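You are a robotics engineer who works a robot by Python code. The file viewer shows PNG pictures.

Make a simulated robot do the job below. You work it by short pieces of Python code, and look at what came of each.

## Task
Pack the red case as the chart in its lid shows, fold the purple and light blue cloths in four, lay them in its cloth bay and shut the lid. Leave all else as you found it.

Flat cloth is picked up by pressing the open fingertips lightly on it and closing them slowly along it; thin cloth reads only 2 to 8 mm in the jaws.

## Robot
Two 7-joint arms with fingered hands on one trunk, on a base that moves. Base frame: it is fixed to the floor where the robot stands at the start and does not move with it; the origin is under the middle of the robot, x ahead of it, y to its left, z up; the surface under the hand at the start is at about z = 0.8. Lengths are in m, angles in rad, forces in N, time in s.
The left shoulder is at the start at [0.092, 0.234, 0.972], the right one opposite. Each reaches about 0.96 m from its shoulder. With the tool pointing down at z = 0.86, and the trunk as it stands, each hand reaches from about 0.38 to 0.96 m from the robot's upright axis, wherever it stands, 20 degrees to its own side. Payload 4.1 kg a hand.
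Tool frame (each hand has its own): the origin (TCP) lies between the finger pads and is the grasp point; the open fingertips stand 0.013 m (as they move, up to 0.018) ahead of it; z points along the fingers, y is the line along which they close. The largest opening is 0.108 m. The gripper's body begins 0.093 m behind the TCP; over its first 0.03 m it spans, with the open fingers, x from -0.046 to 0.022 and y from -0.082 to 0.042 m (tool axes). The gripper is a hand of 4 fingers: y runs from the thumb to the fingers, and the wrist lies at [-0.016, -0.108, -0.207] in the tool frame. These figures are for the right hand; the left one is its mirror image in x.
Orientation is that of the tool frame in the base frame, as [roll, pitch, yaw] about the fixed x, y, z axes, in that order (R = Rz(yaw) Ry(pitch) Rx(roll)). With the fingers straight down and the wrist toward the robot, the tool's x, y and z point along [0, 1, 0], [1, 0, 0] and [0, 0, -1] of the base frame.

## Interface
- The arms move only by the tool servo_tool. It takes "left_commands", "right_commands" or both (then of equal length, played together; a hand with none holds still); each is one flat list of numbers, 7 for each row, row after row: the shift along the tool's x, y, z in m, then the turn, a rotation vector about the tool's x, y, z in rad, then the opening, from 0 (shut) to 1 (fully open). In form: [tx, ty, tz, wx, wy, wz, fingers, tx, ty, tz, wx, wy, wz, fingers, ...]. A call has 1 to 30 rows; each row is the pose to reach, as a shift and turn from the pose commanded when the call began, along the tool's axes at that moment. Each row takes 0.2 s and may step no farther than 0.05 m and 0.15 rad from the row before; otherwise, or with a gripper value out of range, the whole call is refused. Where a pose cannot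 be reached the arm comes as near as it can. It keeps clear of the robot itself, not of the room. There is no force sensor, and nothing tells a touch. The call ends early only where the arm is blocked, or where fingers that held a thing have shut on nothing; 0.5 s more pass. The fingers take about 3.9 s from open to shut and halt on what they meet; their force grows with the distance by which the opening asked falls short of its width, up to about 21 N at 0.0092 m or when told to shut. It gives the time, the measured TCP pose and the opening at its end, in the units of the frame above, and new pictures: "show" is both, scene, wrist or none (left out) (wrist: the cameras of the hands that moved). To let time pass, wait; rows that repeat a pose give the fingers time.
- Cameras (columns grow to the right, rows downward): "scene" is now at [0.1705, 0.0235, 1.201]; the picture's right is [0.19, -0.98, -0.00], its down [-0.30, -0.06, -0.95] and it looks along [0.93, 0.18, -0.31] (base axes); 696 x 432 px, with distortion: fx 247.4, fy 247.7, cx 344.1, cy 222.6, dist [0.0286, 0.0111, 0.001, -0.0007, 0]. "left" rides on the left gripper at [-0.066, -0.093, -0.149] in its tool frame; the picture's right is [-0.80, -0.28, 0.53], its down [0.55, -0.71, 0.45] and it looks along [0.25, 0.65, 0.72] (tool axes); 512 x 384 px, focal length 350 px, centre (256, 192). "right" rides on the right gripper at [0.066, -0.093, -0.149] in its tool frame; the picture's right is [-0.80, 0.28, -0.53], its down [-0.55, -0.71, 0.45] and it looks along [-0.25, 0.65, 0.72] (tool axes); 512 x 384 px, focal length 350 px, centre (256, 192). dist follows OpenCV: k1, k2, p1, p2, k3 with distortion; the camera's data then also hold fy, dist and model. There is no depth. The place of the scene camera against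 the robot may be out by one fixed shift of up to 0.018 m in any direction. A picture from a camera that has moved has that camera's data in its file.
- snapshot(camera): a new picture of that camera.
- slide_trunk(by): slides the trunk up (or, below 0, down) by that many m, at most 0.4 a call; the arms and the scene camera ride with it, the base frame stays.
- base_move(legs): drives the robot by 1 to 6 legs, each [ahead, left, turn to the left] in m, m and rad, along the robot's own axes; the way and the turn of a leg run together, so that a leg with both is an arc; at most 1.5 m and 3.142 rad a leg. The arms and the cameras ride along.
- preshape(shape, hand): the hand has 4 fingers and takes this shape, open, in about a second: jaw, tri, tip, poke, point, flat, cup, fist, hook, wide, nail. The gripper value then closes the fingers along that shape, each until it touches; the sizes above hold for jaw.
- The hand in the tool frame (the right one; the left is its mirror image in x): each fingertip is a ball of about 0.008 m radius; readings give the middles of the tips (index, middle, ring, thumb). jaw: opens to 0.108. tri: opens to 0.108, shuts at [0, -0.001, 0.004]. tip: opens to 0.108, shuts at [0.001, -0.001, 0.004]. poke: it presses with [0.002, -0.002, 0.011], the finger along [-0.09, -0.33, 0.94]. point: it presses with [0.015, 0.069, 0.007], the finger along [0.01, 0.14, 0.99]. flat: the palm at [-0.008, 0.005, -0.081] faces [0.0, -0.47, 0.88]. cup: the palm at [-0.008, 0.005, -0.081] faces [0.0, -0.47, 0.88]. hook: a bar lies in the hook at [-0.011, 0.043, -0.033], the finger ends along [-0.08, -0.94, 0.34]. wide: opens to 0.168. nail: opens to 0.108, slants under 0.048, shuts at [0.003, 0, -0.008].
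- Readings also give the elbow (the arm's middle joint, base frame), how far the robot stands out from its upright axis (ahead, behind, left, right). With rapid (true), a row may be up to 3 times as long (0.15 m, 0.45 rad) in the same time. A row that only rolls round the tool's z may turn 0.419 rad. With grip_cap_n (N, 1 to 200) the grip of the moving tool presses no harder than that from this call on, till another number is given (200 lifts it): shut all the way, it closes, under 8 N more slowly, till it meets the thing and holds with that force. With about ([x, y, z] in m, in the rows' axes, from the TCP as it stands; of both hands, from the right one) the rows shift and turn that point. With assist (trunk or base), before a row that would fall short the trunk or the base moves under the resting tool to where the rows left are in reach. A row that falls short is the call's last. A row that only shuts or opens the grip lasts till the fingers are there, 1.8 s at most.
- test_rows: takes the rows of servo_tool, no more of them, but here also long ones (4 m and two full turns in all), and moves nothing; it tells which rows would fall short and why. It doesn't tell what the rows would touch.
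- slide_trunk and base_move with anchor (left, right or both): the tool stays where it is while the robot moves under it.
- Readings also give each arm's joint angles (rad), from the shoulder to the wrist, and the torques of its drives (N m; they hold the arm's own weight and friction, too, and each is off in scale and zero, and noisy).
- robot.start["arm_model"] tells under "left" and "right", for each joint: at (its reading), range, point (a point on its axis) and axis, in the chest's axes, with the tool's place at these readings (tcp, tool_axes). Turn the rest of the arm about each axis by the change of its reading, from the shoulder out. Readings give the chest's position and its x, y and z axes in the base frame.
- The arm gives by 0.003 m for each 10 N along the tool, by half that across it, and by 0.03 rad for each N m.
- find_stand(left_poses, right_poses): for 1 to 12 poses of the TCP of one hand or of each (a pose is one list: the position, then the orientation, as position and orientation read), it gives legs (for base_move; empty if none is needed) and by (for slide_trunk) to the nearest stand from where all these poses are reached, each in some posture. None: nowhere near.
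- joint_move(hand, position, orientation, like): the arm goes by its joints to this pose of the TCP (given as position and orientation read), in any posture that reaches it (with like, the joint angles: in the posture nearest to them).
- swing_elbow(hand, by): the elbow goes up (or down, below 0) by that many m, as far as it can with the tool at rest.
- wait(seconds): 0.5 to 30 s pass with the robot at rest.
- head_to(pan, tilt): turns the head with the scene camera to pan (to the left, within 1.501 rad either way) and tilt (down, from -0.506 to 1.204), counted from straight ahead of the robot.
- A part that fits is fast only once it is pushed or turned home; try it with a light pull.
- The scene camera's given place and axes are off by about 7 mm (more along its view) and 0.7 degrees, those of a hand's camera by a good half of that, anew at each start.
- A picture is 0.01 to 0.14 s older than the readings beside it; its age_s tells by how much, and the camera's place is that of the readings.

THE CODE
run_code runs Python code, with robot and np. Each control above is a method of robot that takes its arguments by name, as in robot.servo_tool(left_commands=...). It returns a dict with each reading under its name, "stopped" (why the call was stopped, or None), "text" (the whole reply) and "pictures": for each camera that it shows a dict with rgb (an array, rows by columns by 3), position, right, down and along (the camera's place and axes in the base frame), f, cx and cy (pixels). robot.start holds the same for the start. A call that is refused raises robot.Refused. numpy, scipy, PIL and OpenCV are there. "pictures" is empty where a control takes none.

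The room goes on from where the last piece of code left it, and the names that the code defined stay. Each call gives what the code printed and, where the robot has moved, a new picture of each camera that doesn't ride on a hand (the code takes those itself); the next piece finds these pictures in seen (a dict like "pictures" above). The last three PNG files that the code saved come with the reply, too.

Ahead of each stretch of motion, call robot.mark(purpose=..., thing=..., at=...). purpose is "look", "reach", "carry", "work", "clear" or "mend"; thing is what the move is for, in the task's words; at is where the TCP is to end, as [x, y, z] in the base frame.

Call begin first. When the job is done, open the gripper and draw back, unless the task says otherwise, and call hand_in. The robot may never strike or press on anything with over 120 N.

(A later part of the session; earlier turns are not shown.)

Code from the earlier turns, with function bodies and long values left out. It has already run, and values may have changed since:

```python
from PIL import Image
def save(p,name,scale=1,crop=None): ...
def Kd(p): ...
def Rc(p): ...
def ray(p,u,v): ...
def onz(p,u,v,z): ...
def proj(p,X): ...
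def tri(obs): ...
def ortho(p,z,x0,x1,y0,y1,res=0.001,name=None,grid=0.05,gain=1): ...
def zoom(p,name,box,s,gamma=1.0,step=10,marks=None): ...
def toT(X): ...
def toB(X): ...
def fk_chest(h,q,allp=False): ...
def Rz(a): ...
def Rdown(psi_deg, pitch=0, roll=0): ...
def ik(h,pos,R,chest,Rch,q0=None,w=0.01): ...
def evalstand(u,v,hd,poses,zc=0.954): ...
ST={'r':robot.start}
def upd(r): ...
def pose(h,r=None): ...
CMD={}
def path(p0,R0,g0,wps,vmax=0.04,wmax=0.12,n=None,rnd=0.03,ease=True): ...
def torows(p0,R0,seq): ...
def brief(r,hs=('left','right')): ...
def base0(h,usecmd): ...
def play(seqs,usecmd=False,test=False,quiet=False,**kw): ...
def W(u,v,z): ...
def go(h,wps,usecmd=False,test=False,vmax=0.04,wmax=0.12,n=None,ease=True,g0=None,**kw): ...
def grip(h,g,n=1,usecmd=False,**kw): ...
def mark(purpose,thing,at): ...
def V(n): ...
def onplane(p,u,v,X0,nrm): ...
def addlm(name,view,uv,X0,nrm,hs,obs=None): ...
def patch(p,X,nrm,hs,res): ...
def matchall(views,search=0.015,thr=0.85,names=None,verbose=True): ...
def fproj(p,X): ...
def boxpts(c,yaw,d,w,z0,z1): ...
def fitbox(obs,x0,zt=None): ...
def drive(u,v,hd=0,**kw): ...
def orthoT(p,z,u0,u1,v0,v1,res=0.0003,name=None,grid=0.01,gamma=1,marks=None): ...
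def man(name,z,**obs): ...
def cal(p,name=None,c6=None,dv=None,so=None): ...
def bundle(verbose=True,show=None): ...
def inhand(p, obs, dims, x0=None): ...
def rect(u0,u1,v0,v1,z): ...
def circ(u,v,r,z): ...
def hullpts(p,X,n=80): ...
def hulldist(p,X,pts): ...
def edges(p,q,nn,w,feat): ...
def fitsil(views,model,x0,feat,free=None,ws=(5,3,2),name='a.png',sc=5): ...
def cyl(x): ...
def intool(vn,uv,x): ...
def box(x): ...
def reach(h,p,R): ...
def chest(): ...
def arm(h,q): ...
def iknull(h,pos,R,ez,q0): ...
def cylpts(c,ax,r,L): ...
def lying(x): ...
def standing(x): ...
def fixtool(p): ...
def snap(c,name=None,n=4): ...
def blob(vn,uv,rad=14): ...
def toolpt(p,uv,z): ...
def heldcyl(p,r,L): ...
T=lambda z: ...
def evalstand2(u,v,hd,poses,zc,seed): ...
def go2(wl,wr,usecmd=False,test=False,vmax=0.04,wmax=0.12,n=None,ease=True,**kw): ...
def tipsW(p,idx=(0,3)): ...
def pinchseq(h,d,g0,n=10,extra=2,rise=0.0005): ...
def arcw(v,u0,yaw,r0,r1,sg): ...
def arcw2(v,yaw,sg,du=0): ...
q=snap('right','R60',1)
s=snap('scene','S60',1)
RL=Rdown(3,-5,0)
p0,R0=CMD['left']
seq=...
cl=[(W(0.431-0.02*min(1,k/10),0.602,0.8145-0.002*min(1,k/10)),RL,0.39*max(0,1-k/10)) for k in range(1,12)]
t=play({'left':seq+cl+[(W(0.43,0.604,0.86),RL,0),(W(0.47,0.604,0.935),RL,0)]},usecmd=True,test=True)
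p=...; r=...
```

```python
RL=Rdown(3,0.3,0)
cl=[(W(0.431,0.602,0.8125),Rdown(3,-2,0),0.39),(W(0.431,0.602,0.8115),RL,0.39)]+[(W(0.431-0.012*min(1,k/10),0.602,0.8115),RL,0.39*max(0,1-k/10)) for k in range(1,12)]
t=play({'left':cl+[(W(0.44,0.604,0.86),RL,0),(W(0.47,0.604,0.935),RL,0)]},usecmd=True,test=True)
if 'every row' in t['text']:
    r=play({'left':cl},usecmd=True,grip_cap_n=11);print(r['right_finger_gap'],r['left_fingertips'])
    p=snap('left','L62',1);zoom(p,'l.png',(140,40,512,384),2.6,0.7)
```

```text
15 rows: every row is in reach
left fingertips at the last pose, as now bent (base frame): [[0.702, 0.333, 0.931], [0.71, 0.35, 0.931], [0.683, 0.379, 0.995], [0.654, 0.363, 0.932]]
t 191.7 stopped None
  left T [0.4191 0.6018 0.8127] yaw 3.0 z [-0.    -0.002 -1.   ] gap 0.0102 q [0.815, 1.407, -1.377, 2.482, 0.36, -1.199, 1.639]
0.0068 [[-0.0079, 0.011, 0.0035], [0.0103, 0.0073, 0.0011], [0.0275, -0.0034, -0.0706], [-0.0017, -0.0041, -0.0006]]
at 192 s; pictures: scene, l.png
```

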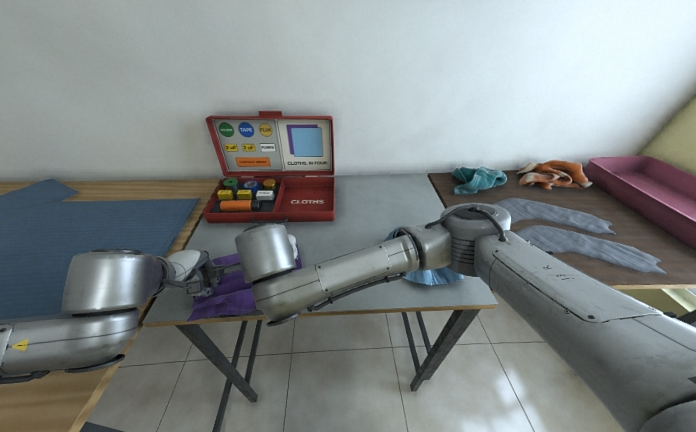

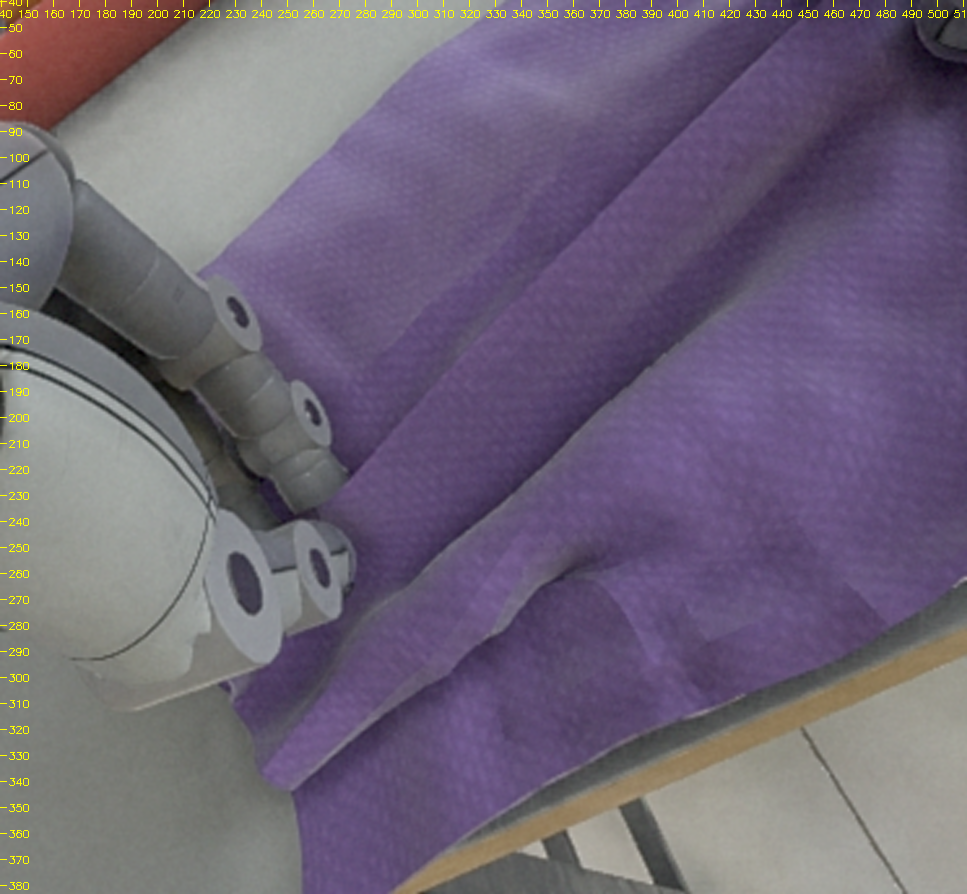

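```python
mark('work','purple cloth',W(0.47,0.602,0.94))
RL=Rdown(-3,0,0);RR_=Rdown(3,0,0)
fl=[(W(0.424,0.602,0.825),None,0,0.008),(W(0.45,0.602,0.87),RL,0),(W(0.465,0.602,0.94),RL,0)]
fr=[(W(0.455,0.443,0.825),None,0,0.008),(W(0.46,0.443,0.87),RR_,0),(W(0.465,0.443,0.94),RR_,0)]
r=go2(fl,fr,usecmd=True,vmax=0.02,grip_cap_n=8);print(r['left_fingertips'],r['right_fingertips'])
p=snap('left','L63',1);q=snap('right','R63',1);s=snap('scene','S63',1)
zoom(p,'l.png',(0,0,512,384),2,0.7,step=50);zoom(q,'r.png',(0,0,512,384),2,0.6,step=50);zoom(s,'s.png',(160,190,330,330),6,0.7)
```

```text
t 194.2 stopped None
  left T [0.4657 0.6019 0.9405] yaw -2.8 z [-0.004 -0.004 -1.   ] gap 0.0034 q [1.143, 1.524, -1.26, 2.473, 0.86, -1.141, 1.381]
  right T [0.4651 0.4423 0.9399] yaw 2.9 z [-0.002  0.002 -1.   ] gap 0.005 q [1.468, 0.358, -1.306, 2.037, 0.859, -1.768, 1.843]
[[-0.0088, 0.0093, 0.0043], [0.0088, 0.008, 0.0042], [0.0275, -0.0034, -0.0706], [-0.0022, -0.0041, 0.0027]] [[0.009, 0.0091, 0.0042], [-0.0109, 0.0084, 0.0025], [-0.0268, -0.0042, -0.0711], [0.0026, -0.0053, 0.002]]
at 195 s; pictures: scene, l.png, r.png, s.png
```

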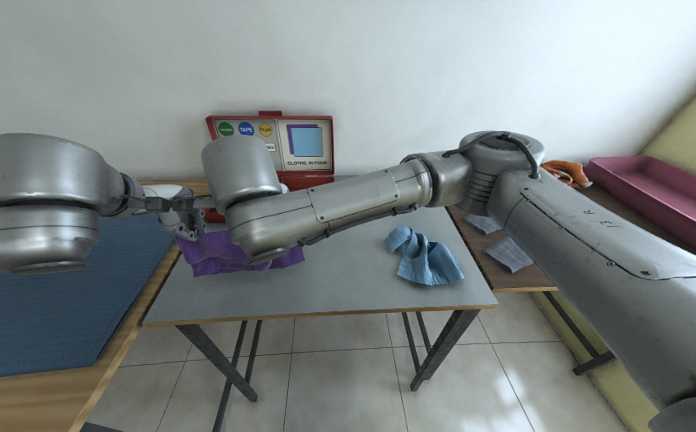

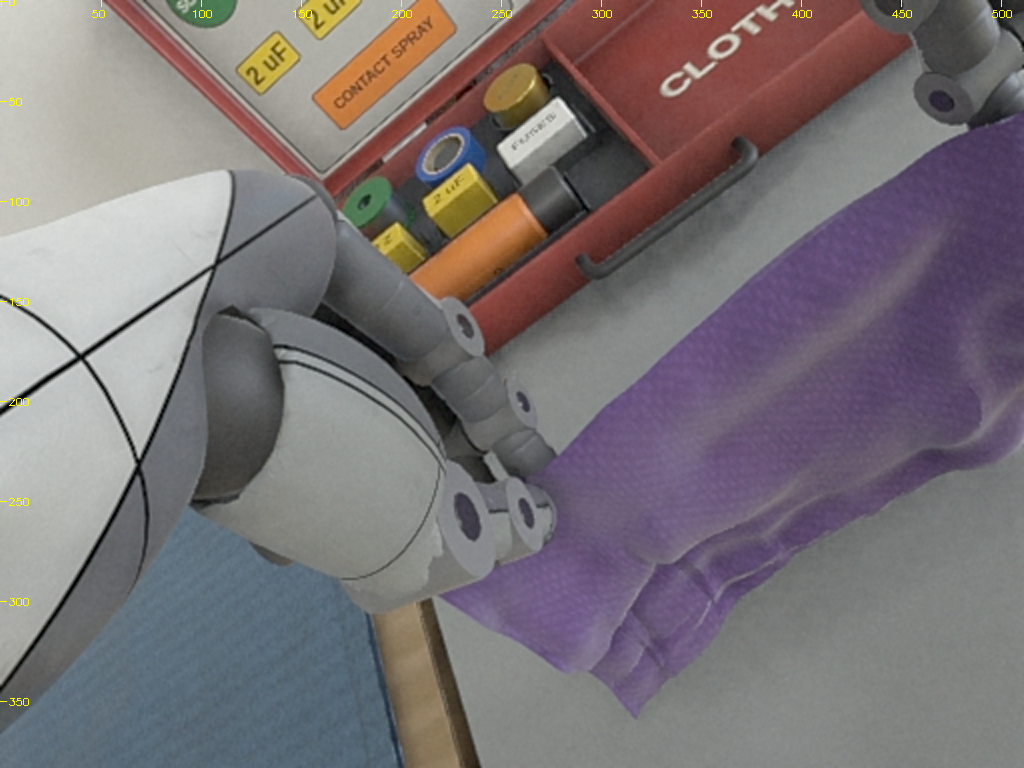

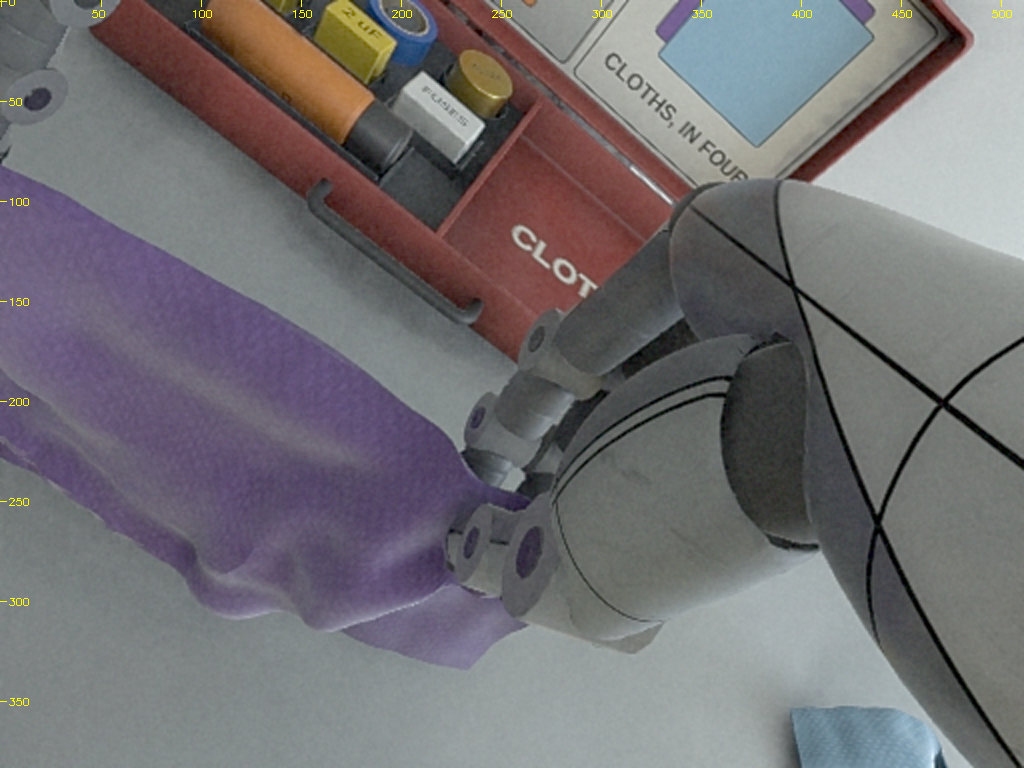

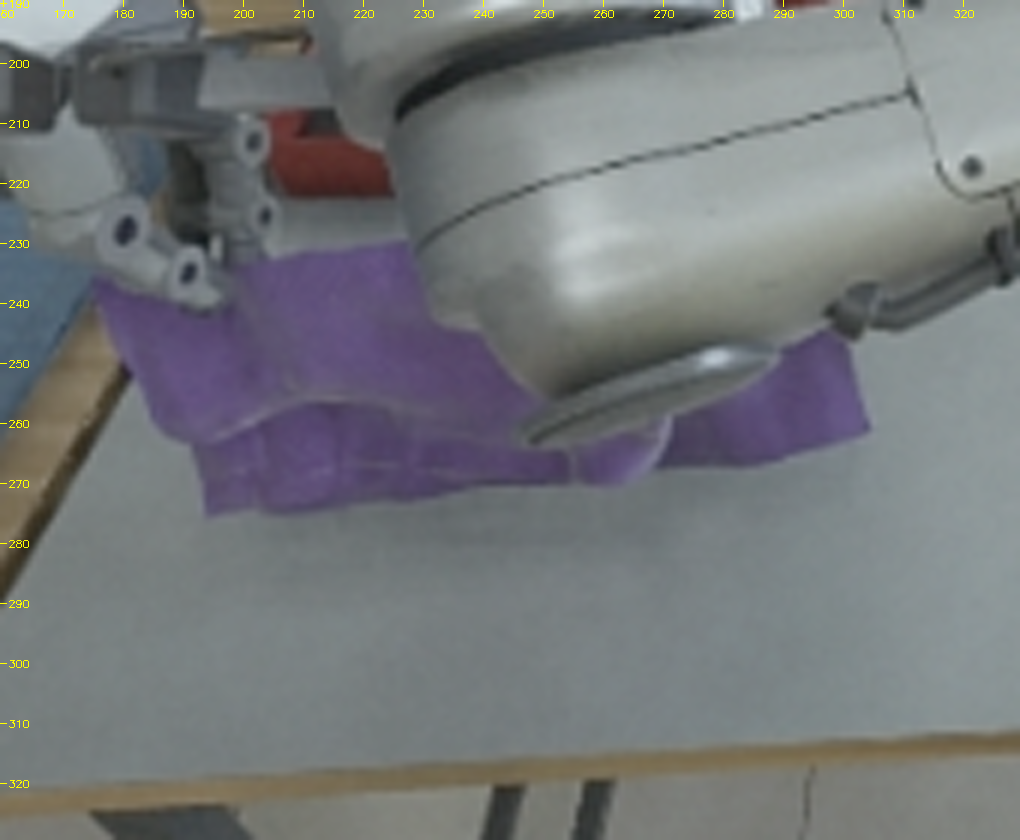

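```python
for nm,ob in dict(NL=[(p,318,358),(s,193.5,275.5)],FR=[(q,235,333),(s,304.5,261.5)],NR1=[(q,112,308),(s,263,270)],NR2=[(q,160,315),(s,270,262)],Lz=[(p,285,334),(s,190,263)],Ltop=[(p,218,297),(s,174.5,236)]).items():
    X,e=tri(ob);print(nm,toT(X),e)
zoom(q,'r.png',(0,150,300,384),3.6,0.5);zoom(p,'l.png',(210,150,512,384),3.6,0.6)
```

```text
NL [0.4295 0.6237 0.8488] [array([ 1. , -2.3]), array([-0.8,  0.3])]
FR [0.4733 0.3856 0.8297] [array([-1.1,  0.6]), array([ 0.2, -0.4])]
NR1 [0.4417 0.4775 0.8418] [array([ 1.6, -0.5]), array([-0.3,  0.3])]
NR2 [0.4422 0.4547 0.8712] [array([-1.4,  0.6]), array([ 0.3, -0.3])]
Lz [0.4472 0.6303 0.8701] [array([ 1.5, -3.1]), array([-1.1,  0.5])]
Ltop [0.4455 0.6213 0.9573] [array([ 0.7, -1.2]), array([-0.4,  0.1])]
at 195 s; pictures: r.png, l.png
```

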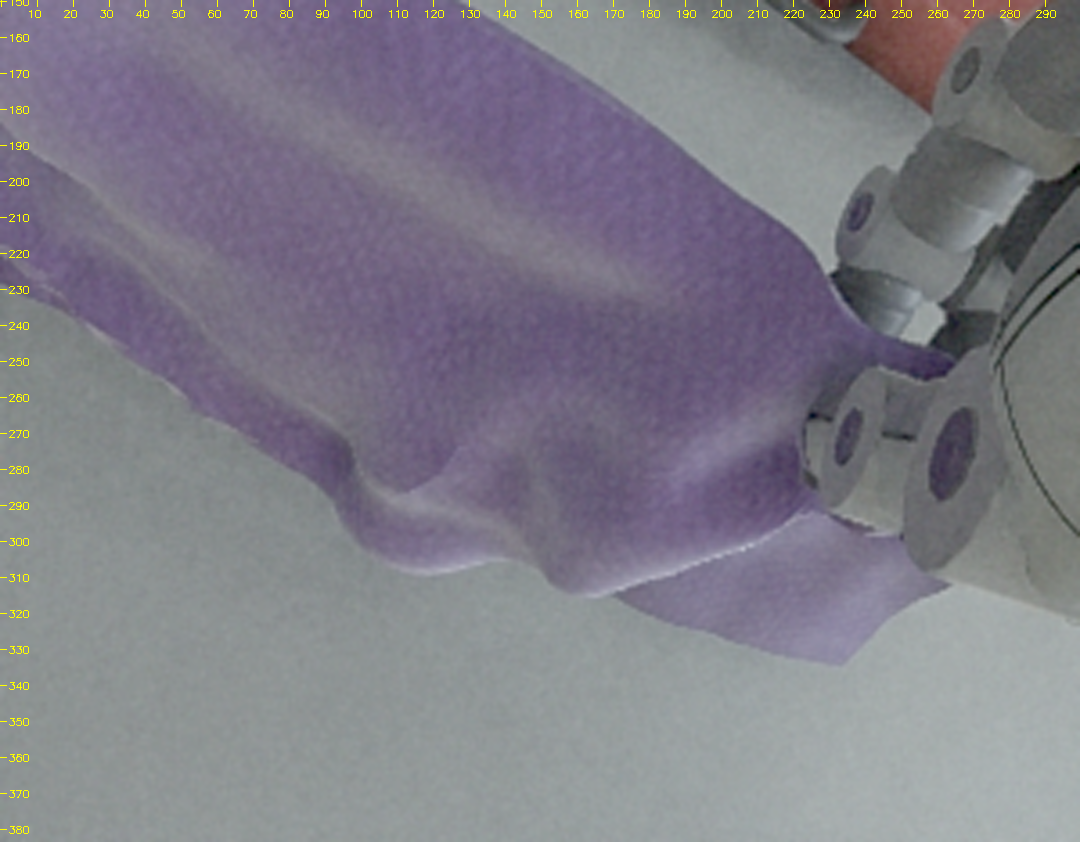

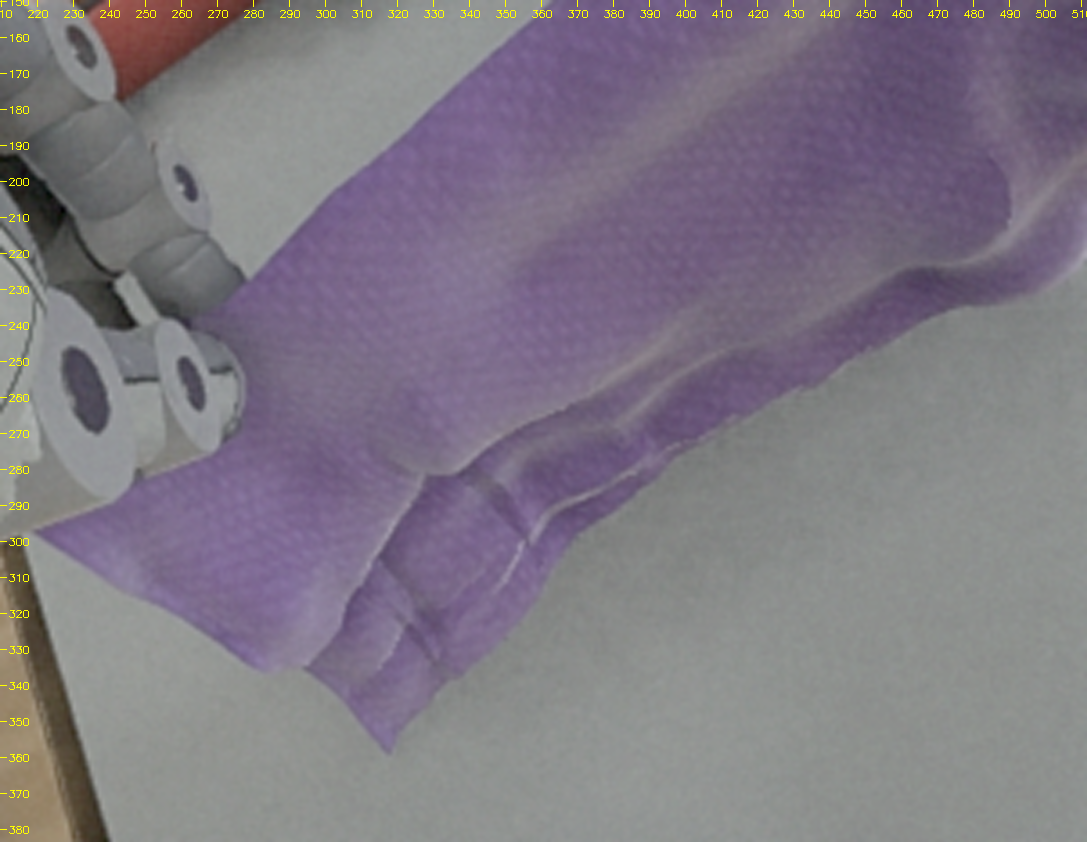

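```python
mark('mend','purple cloth',W(0.46,0.602,0.826))
fl=[(W(0.59,0.602,0.935),RL,0,0.03),(W(0.565,0.602,0.90),RL,0,0.015),(W(0.51,0.602,0.855),RL,0,0.018),(W(0.455,0.602,0.826),RL,0,0.018)]
fr=[(W(0.59,0.443,0.935),RR_,0,0.03),(W(0.565,0.443,0.90),RR_,0,0.015),(W(0.51,0.443,0.855),RR_,0,0.018),(W(0.455,0.443,0.826),RR_,0,0.018)]
r=go2(fl,fr,usecmd=True);print(r['left_fingertips'],r['right_fingertips'])
p=snap('left','L64',1);q=snap('right','R64',1)
i1=orthoT(p,0.806,0.40,0.65,0.36,0.68,0.0004,None,grid=0.02,gamma=0.7);i2=orthoT(q,0.806,0.40,0.65,0.36,0.68,0.0004,None,grid=0.02,gamma=0.7)
Image.fromarray(np.concatenate([i1,i2],1)).save('o.png')
zoom(p,'l.png',(0,0,512,384),2,0.7,step=50);zoom(q,'r.png',(0,0,512,384),2,0.6,step=50)
```

```text
t 198.4 stopped None
  left T [0.4554 0.6017 0.8263] yaw -2.7 z [-0.004 -0.004 -1.   ] gap 0.0034 q [0.888, 1.408, -1.354, 2.398, 0.482, -1.079, 1.491]
  right T [0.4548 0.4423 0.8265] yaw 2.9 z [-0.001  0.002 -1.   ] gap 0.0053 q [1.293, 0.304, -1.473, 1.979, 0.623, -1.688, 1.878]
[[-0.0088, 0.0093, 0.0043], [0.0088, 0.008, 0.0042], [0.0275, -0.0034, -0.0706], [-0.0022, -0.0041, 0.0027]] [[0.009, 0.0091, 0.0042], [-0.0109, 0.0084, 0.0025], [-0.0268, -0.0042, -0.0711], [0.0026, -0.0053, 0.002]]
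at 199 s; pictures: scene, o.png, l.png, r.png
```

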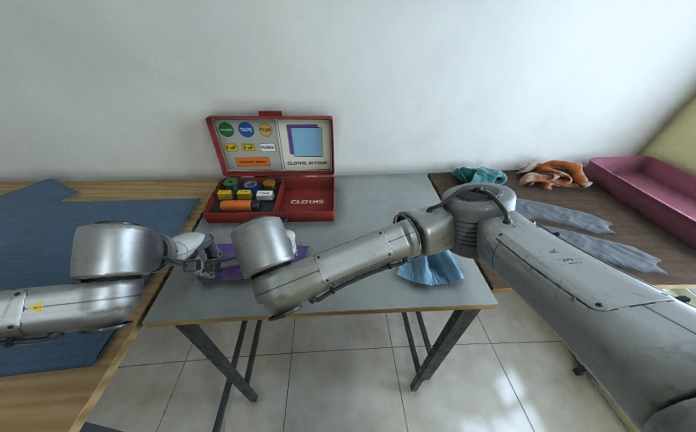

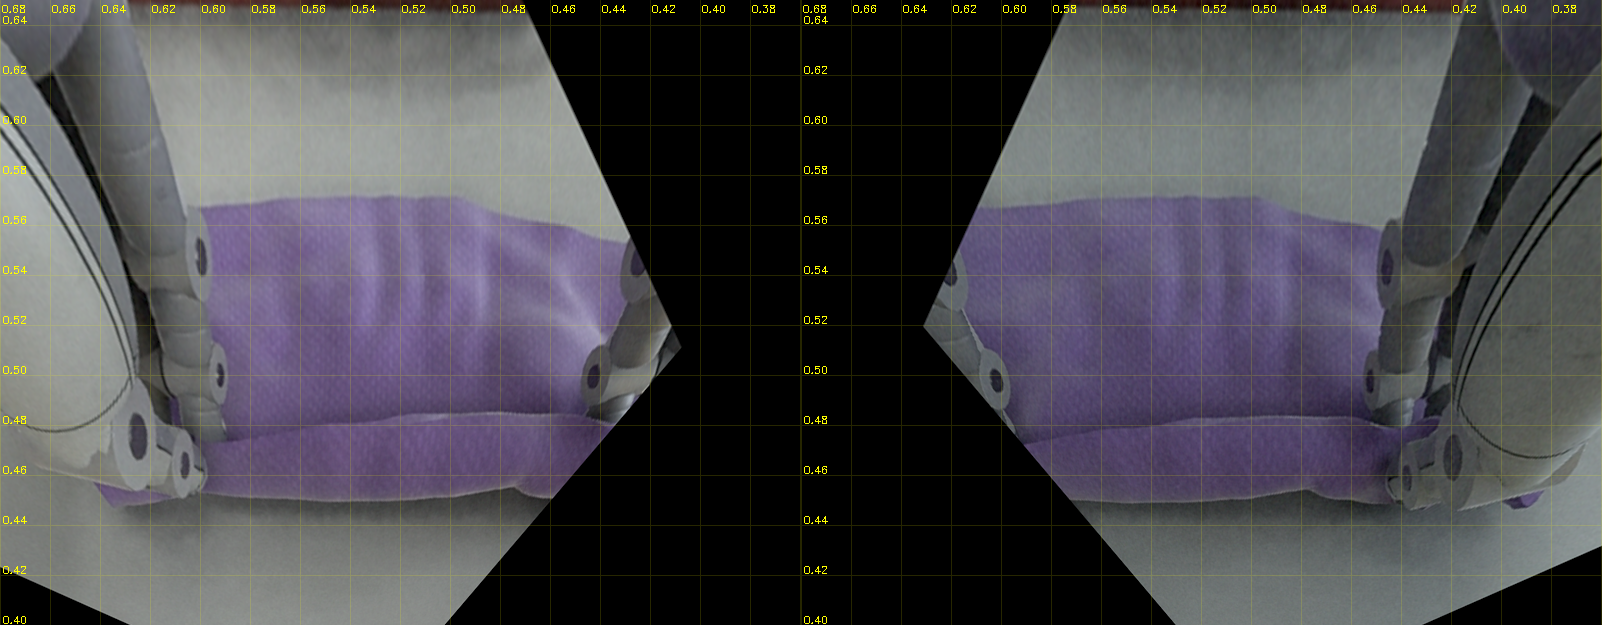

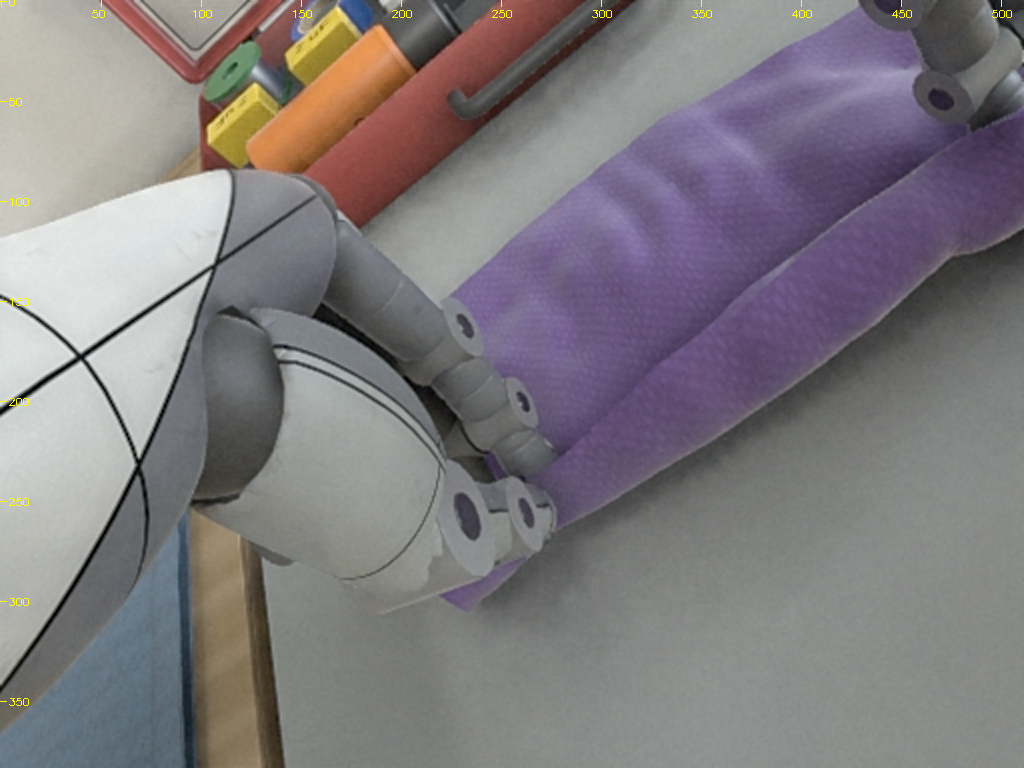

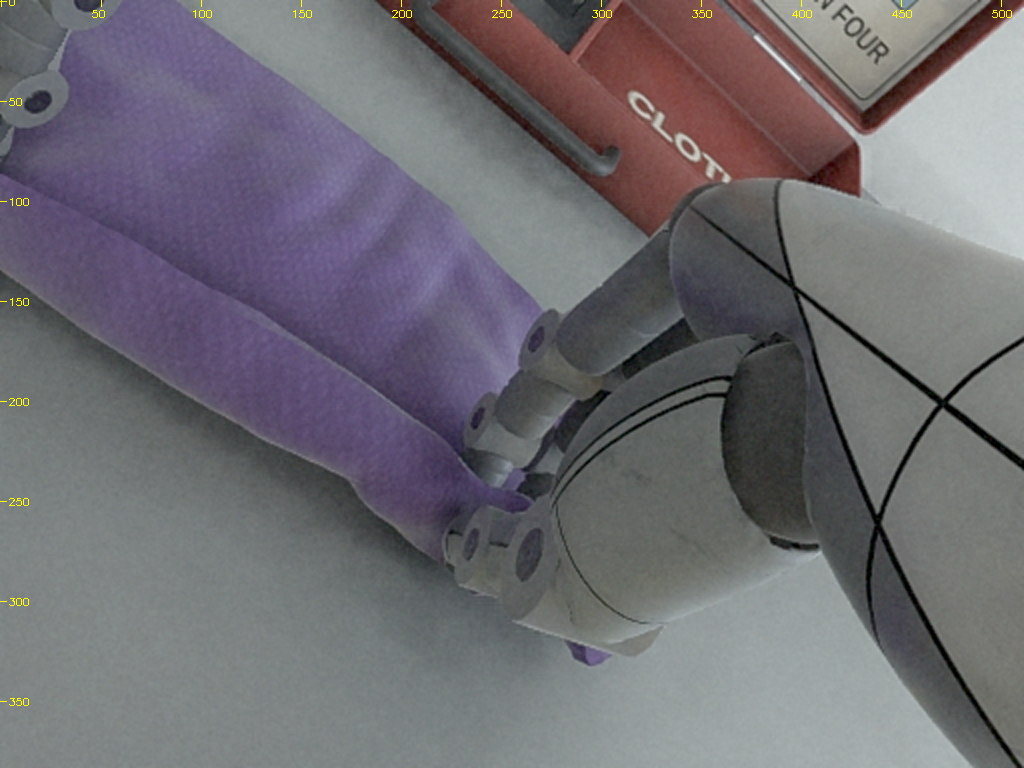

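```python
S=snap('scene','S70');L=snap('left','L70');R_=snap('right','R70')
save(S,'s.png',2);save(L,'l.png',2);save(R_,'r.png',2)
r=ST['r']
for k,v in r.items():
    if k not in('pictures','text'): print(k,v)
```

```text
stopped None
time_s 198.4
left_position [0.6658, 0.3552, 0.8263]
left_orientation [-3.138, 0.004, 1.091]
left_finger_gap 0.0034
left_shape tri
left_fingertips [[-0.0088, 0.0093, 0.0043], [0.0088, 0.008, 0.0042], [0.0275, -0.0034, -0.0706], [-0.0022, -0.0041, 0.0027]]
left_joint angles [0.888, 1.408, -1.354, 2.398, 0.482, -1.079, 1.491]
left_joint torques [15.22, 10.37, 9.72, 3.61, -1.54, 0.03, 0.01]
left_elbow [0.53, 0.748, 1.118]
right_position [0.5984, 0.2107, 0.8265]
right_orientation [3.142, -0.002, 1.189]
right_finger_gap 0.0053
right_shape tri
right_fingertips [[0.009, 0.0091, 0.0042], [-0.0109, 0.0084, 0.0025], [-0.0268, -0.0042, -0.0711], [0.0026, -0.0053, 0.002]]
right_joint angles [1.293, 0.304, -1.473, 1.979, 0.623, -1.688, 1.878]
right_joint torques [21.17, 2.83, 8.91, 1.51, -1.51, -0.12, 0.06]
right_elbow [0.383, -0.089, 1.036]
left joints allow a turn about the tool's z of [0.873, -0.524]
right joints allow a turn about the tool's z of [0.698, -1.396]
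trunk travel left (down, up) [-0.635, 0.305]
robot x, y, heading [0.0604, 0.317, -0.425]
stands out [0.59, 0.29, 0.66, 0.32]
chest position [0.0676, 0.3171, 1.1274]
chest axes [[0.9089, -0.417, -0.0038], [0.417, 0.9089, -0.0018], [0.0042, 0.0001, 1.0]]
head pan, tilt [-0.049, 0.749]
at 199 s; pictures: s.png, l.png, r.png
```

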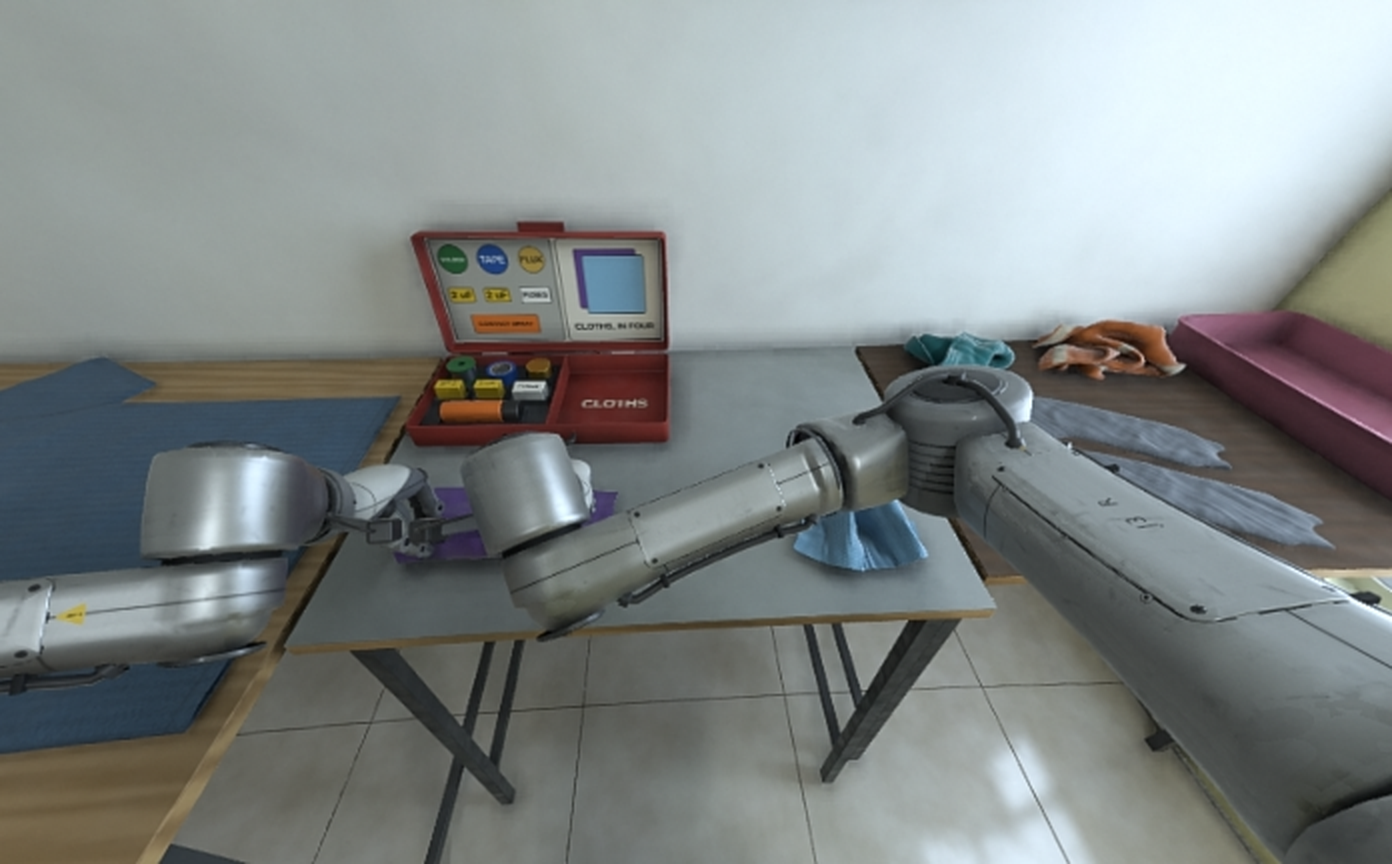

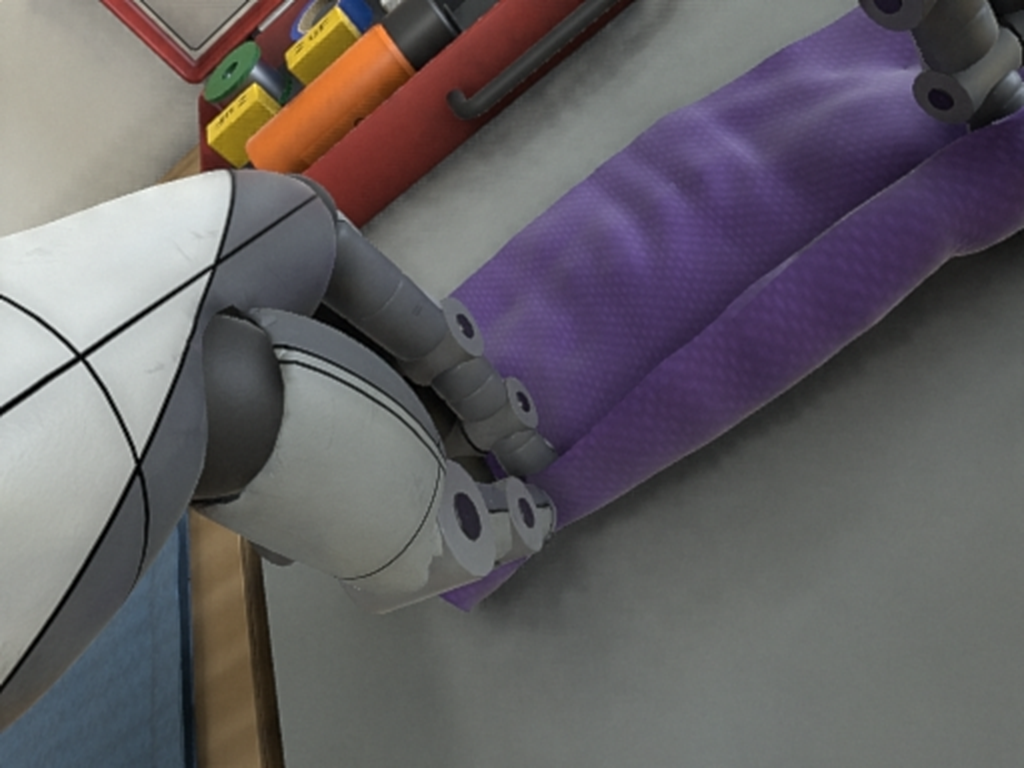

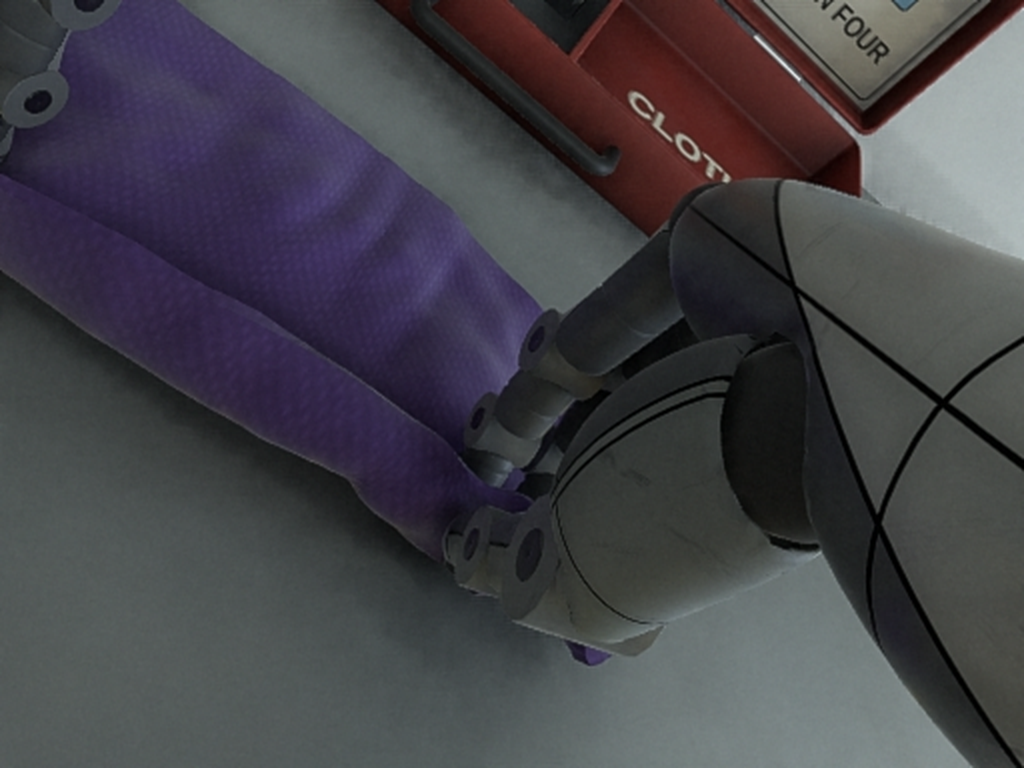

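```python
RL=Rdown(-3,0.3);RR_=Rdown(3)
wl=[(W(0.455,0.602,0.830),None,0.18,0.0012),(W(0.46,0.606,0.87),RL,0.35,0.014),(W(0.525,0.622,0.872),RL,0.5,0.02)]
wr=[(W(0.455,0.442,0.8305),None,0.18,0.0012),(W(0.46,0.438,0.87),RR_,0.35,0.014),(W(0.515,0.415,0.872),RR_,0.5,0.02)]
go2(wl,wr,usecmd=True,test=True)
for p in [(0.525,0.622,0.8115),(0.55,0.622,1.07),(0.61,0.622,1.05),(0.485,0.622,0.89)]:
    reach('left',W(*p),RL); reach('right',W(p[0],0.412,p[2]),RR_)
```

```text
12 rows: every row is in reach
left fingertips at the last pose, as now bent (base frame): [[0.742, 0.332, 0.868], [0.749, 0.349, 0.869], [0.746, 0.37, 0.943], [0.733, 0.344, 0.87]]
right fingertips at the last pose, as now bent (base frame): [[0.653, 0.165, 0.868], [0.645, 0.148, 0.869], [0.627, 0.136, 0.943], [0.636, 0.164, 0.87]]
every row is in reach
every row is in reach
every row is in reach
every row is in reach
every row is in reach
every row is in reach
every row is in reach
every row is in reach
at 199 s; pictures: scene
```

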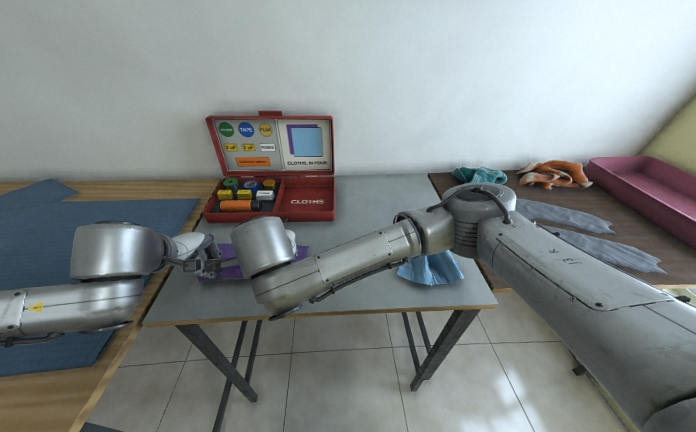

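```python
mark('mend','purple cloth',W(0.52,0.52,0.872))
go2(wl,wr,usecmd=True)
L=snap('left','L71');R_=snap('right','R71');S=snap('scene','S71')
a=orthoT(L,0.806,0.40,0.64,0.34,0.69,0.0004);b=orthoT(R_,0.806,0.40,0.64,0.34,0.69,0.0004,gamma=0.8)
Image.fromarray(np.vstack([a,b])).save('o.png')
save(L,'l.png',2);save(R_,'r.png',2)
```

```text
t 201.4 stopped None
  left T [0.5261 0.6224 0.8717] yaw -2.8 z [-0.001  0.002 -1.   ] gap 0.0512 q [1.054, 1.401, -1.323, 2.238, 0.735, -1.019, 1.319]
  right T [0.5156 0.4145 0.872 ] yaw 2.9 z [-0.002  0.002 -1.   ] gap 0.0521 q [1.36, 0.408, -1.393, 1.929, 0.723, -1.606, 1.749]
at 201 s; pictures: scene, o.png, l.png, r.png
```

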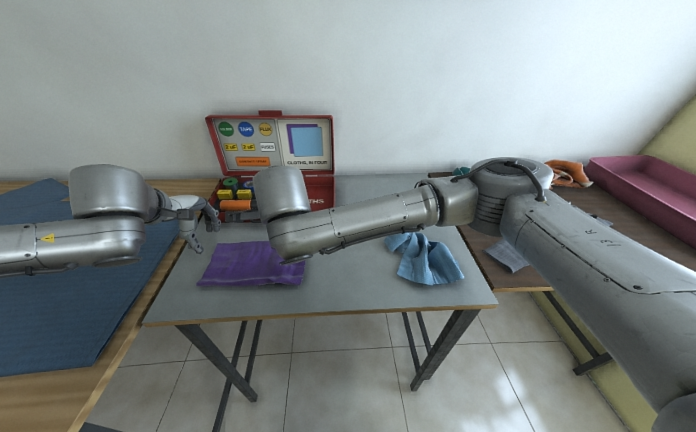

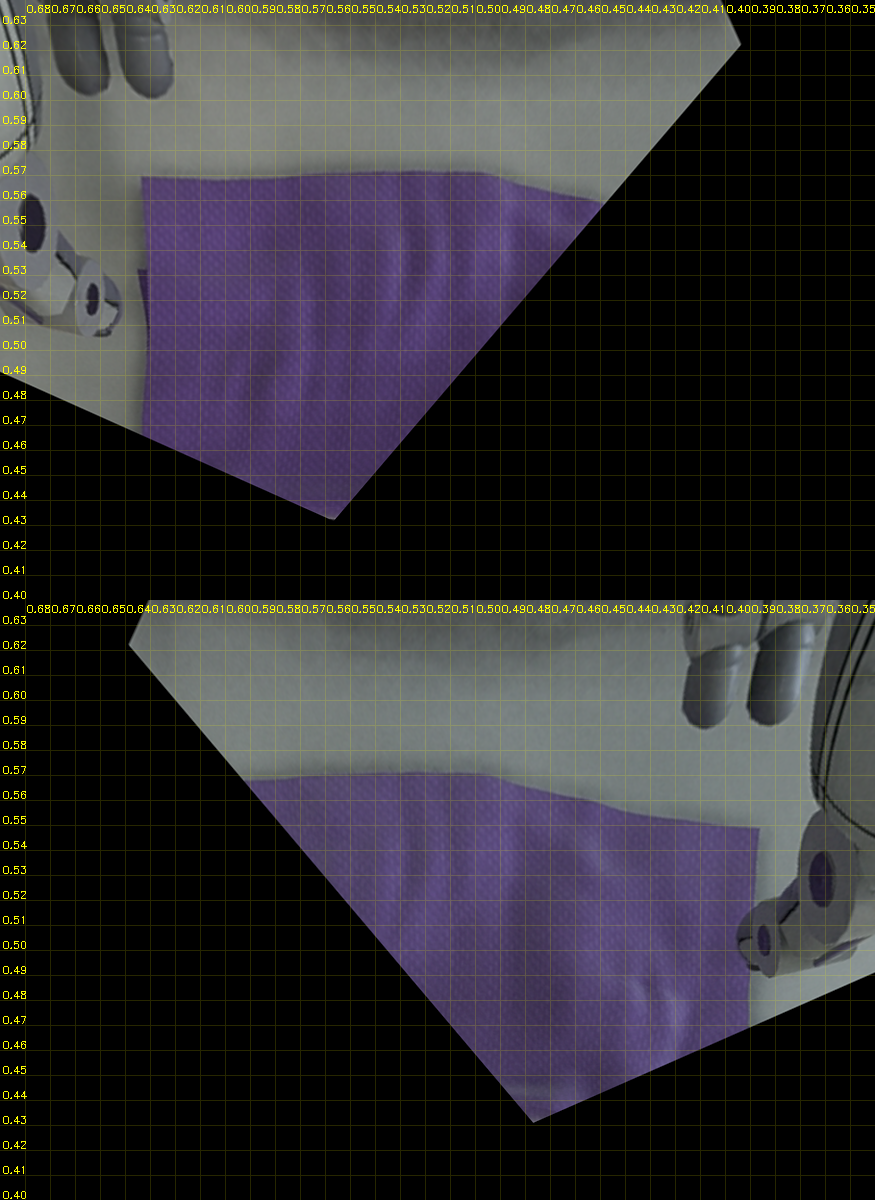

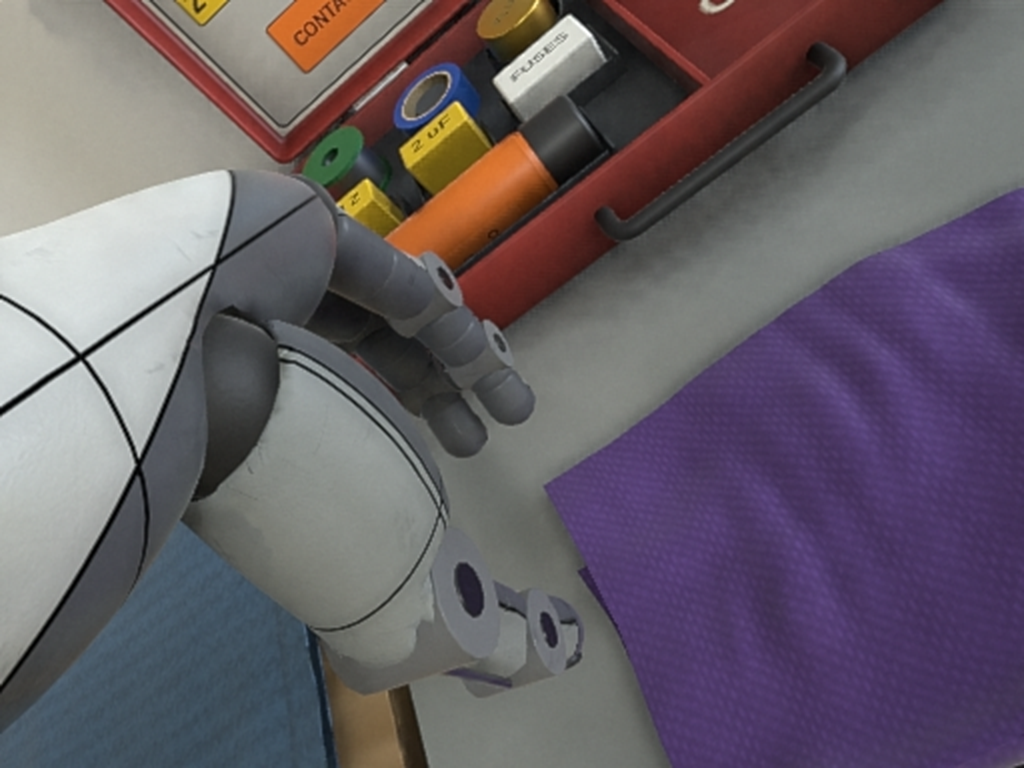

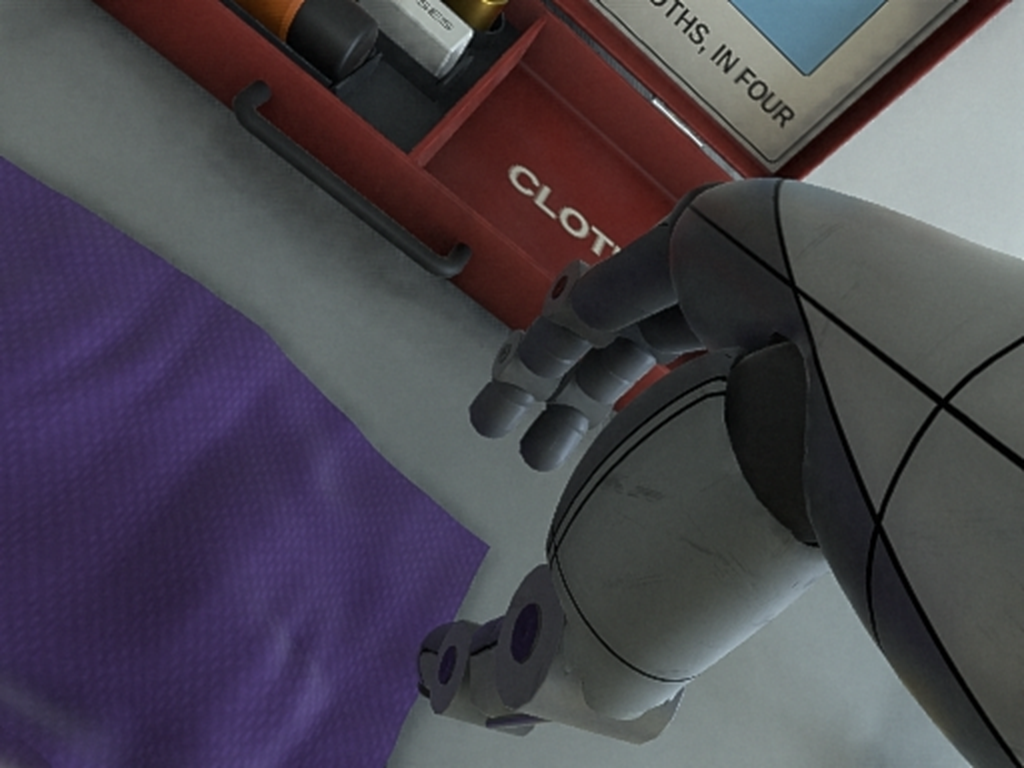

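```python
RL=Rdown(-3,-1.0);RR_=Rdown(3)
mark('mend','purple cloth',W(0.52,0.52,0.812))
wl=[(W(0.528,0.622,0.825),RL,0.5,0.025),(W(0.528,0.622,0.8122),RL,0.5,0.008)]
wr=[(W(0.511,0.409,0.825),RR_,0.5,0.025),(W(0.511,0.409,0.8115),RR_,0.5,0.008)]
go2(wl,wr,usecmd=True)
sl=pinchseq('left',[0,0,0],0.5,10,2);sr=pinchseq('right',[0,0,0],0.5,10,2)
play({'left':sl[:5],'right':sr[:5]},usecmd=True,grip_cap_n=11)
L1=snap('left','L72',n=1);R1=snap('right','R72',n=1)
play({'left':sl[5:],'right':sr[5:]},usecmd=True,grip_cap_n=11)
L=snap('left','L73',n=1);R_=snap('right','R73',n=1)
Image.fromarray(np.vstack([np.hstack([L1['rgb'],R1['rgb']]),np.hstack([L['rgb'],R_['rgb']])])).resize((1536,1152),Image.LANCZOS).save('o.png')
```

```text
t 203.1 stopped None
  left T [0.5282 0.6227 0.8142] yaw -2.8 z [-0.015  0.003 -1.   ] gap 0.0527 q [0.953, 1.326, -1.344, 2.157, 0.618, -0.976, 1.342]
  right T [0.5105 0.4086 0.8135] yaw 2.9 z [ 0.001  0.002 -1.   ] gap 0.0527 q [1.276, 0.393, -1.477, 1.894, 0.611, -1.545, 1.775]
t 204.8 stopped None
  left T [0.528  0.6226 0.813 ] yaw -2.8 z [-0.019  0.003 -1.   ] gap 0.022 q [0.951, 1.326, -1.344, 2.157, 0.62, -0.976, 1.342]
  right T [0.5104 0.4085 0.8126] yaw 2.9 z [-0.001  0.002 -1.   ] gap 0.0229 q [1.276, 0.393, -1.477, 1.894, 0.609, -1.545, 1.777]
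t 207.1 stopped None
  left T [0.5281 0.6223 0.8133] yaw -2.8 z [-0.019  0.003 -1.   ] gap 0.009 q [0.953, 1.326, -1.344, 2.157, 0.62, -0.976, 1.342]
  right T [0.5107 0.4085 0.8127] yaw 2.9 z [-0.001  0.002 -1.   ] gap 0.0115 q [1.276, 0.393, -1.477, 1.894, 0.609, -1.545, 1.777]
at 207 s; pictures: scene, o.png
```

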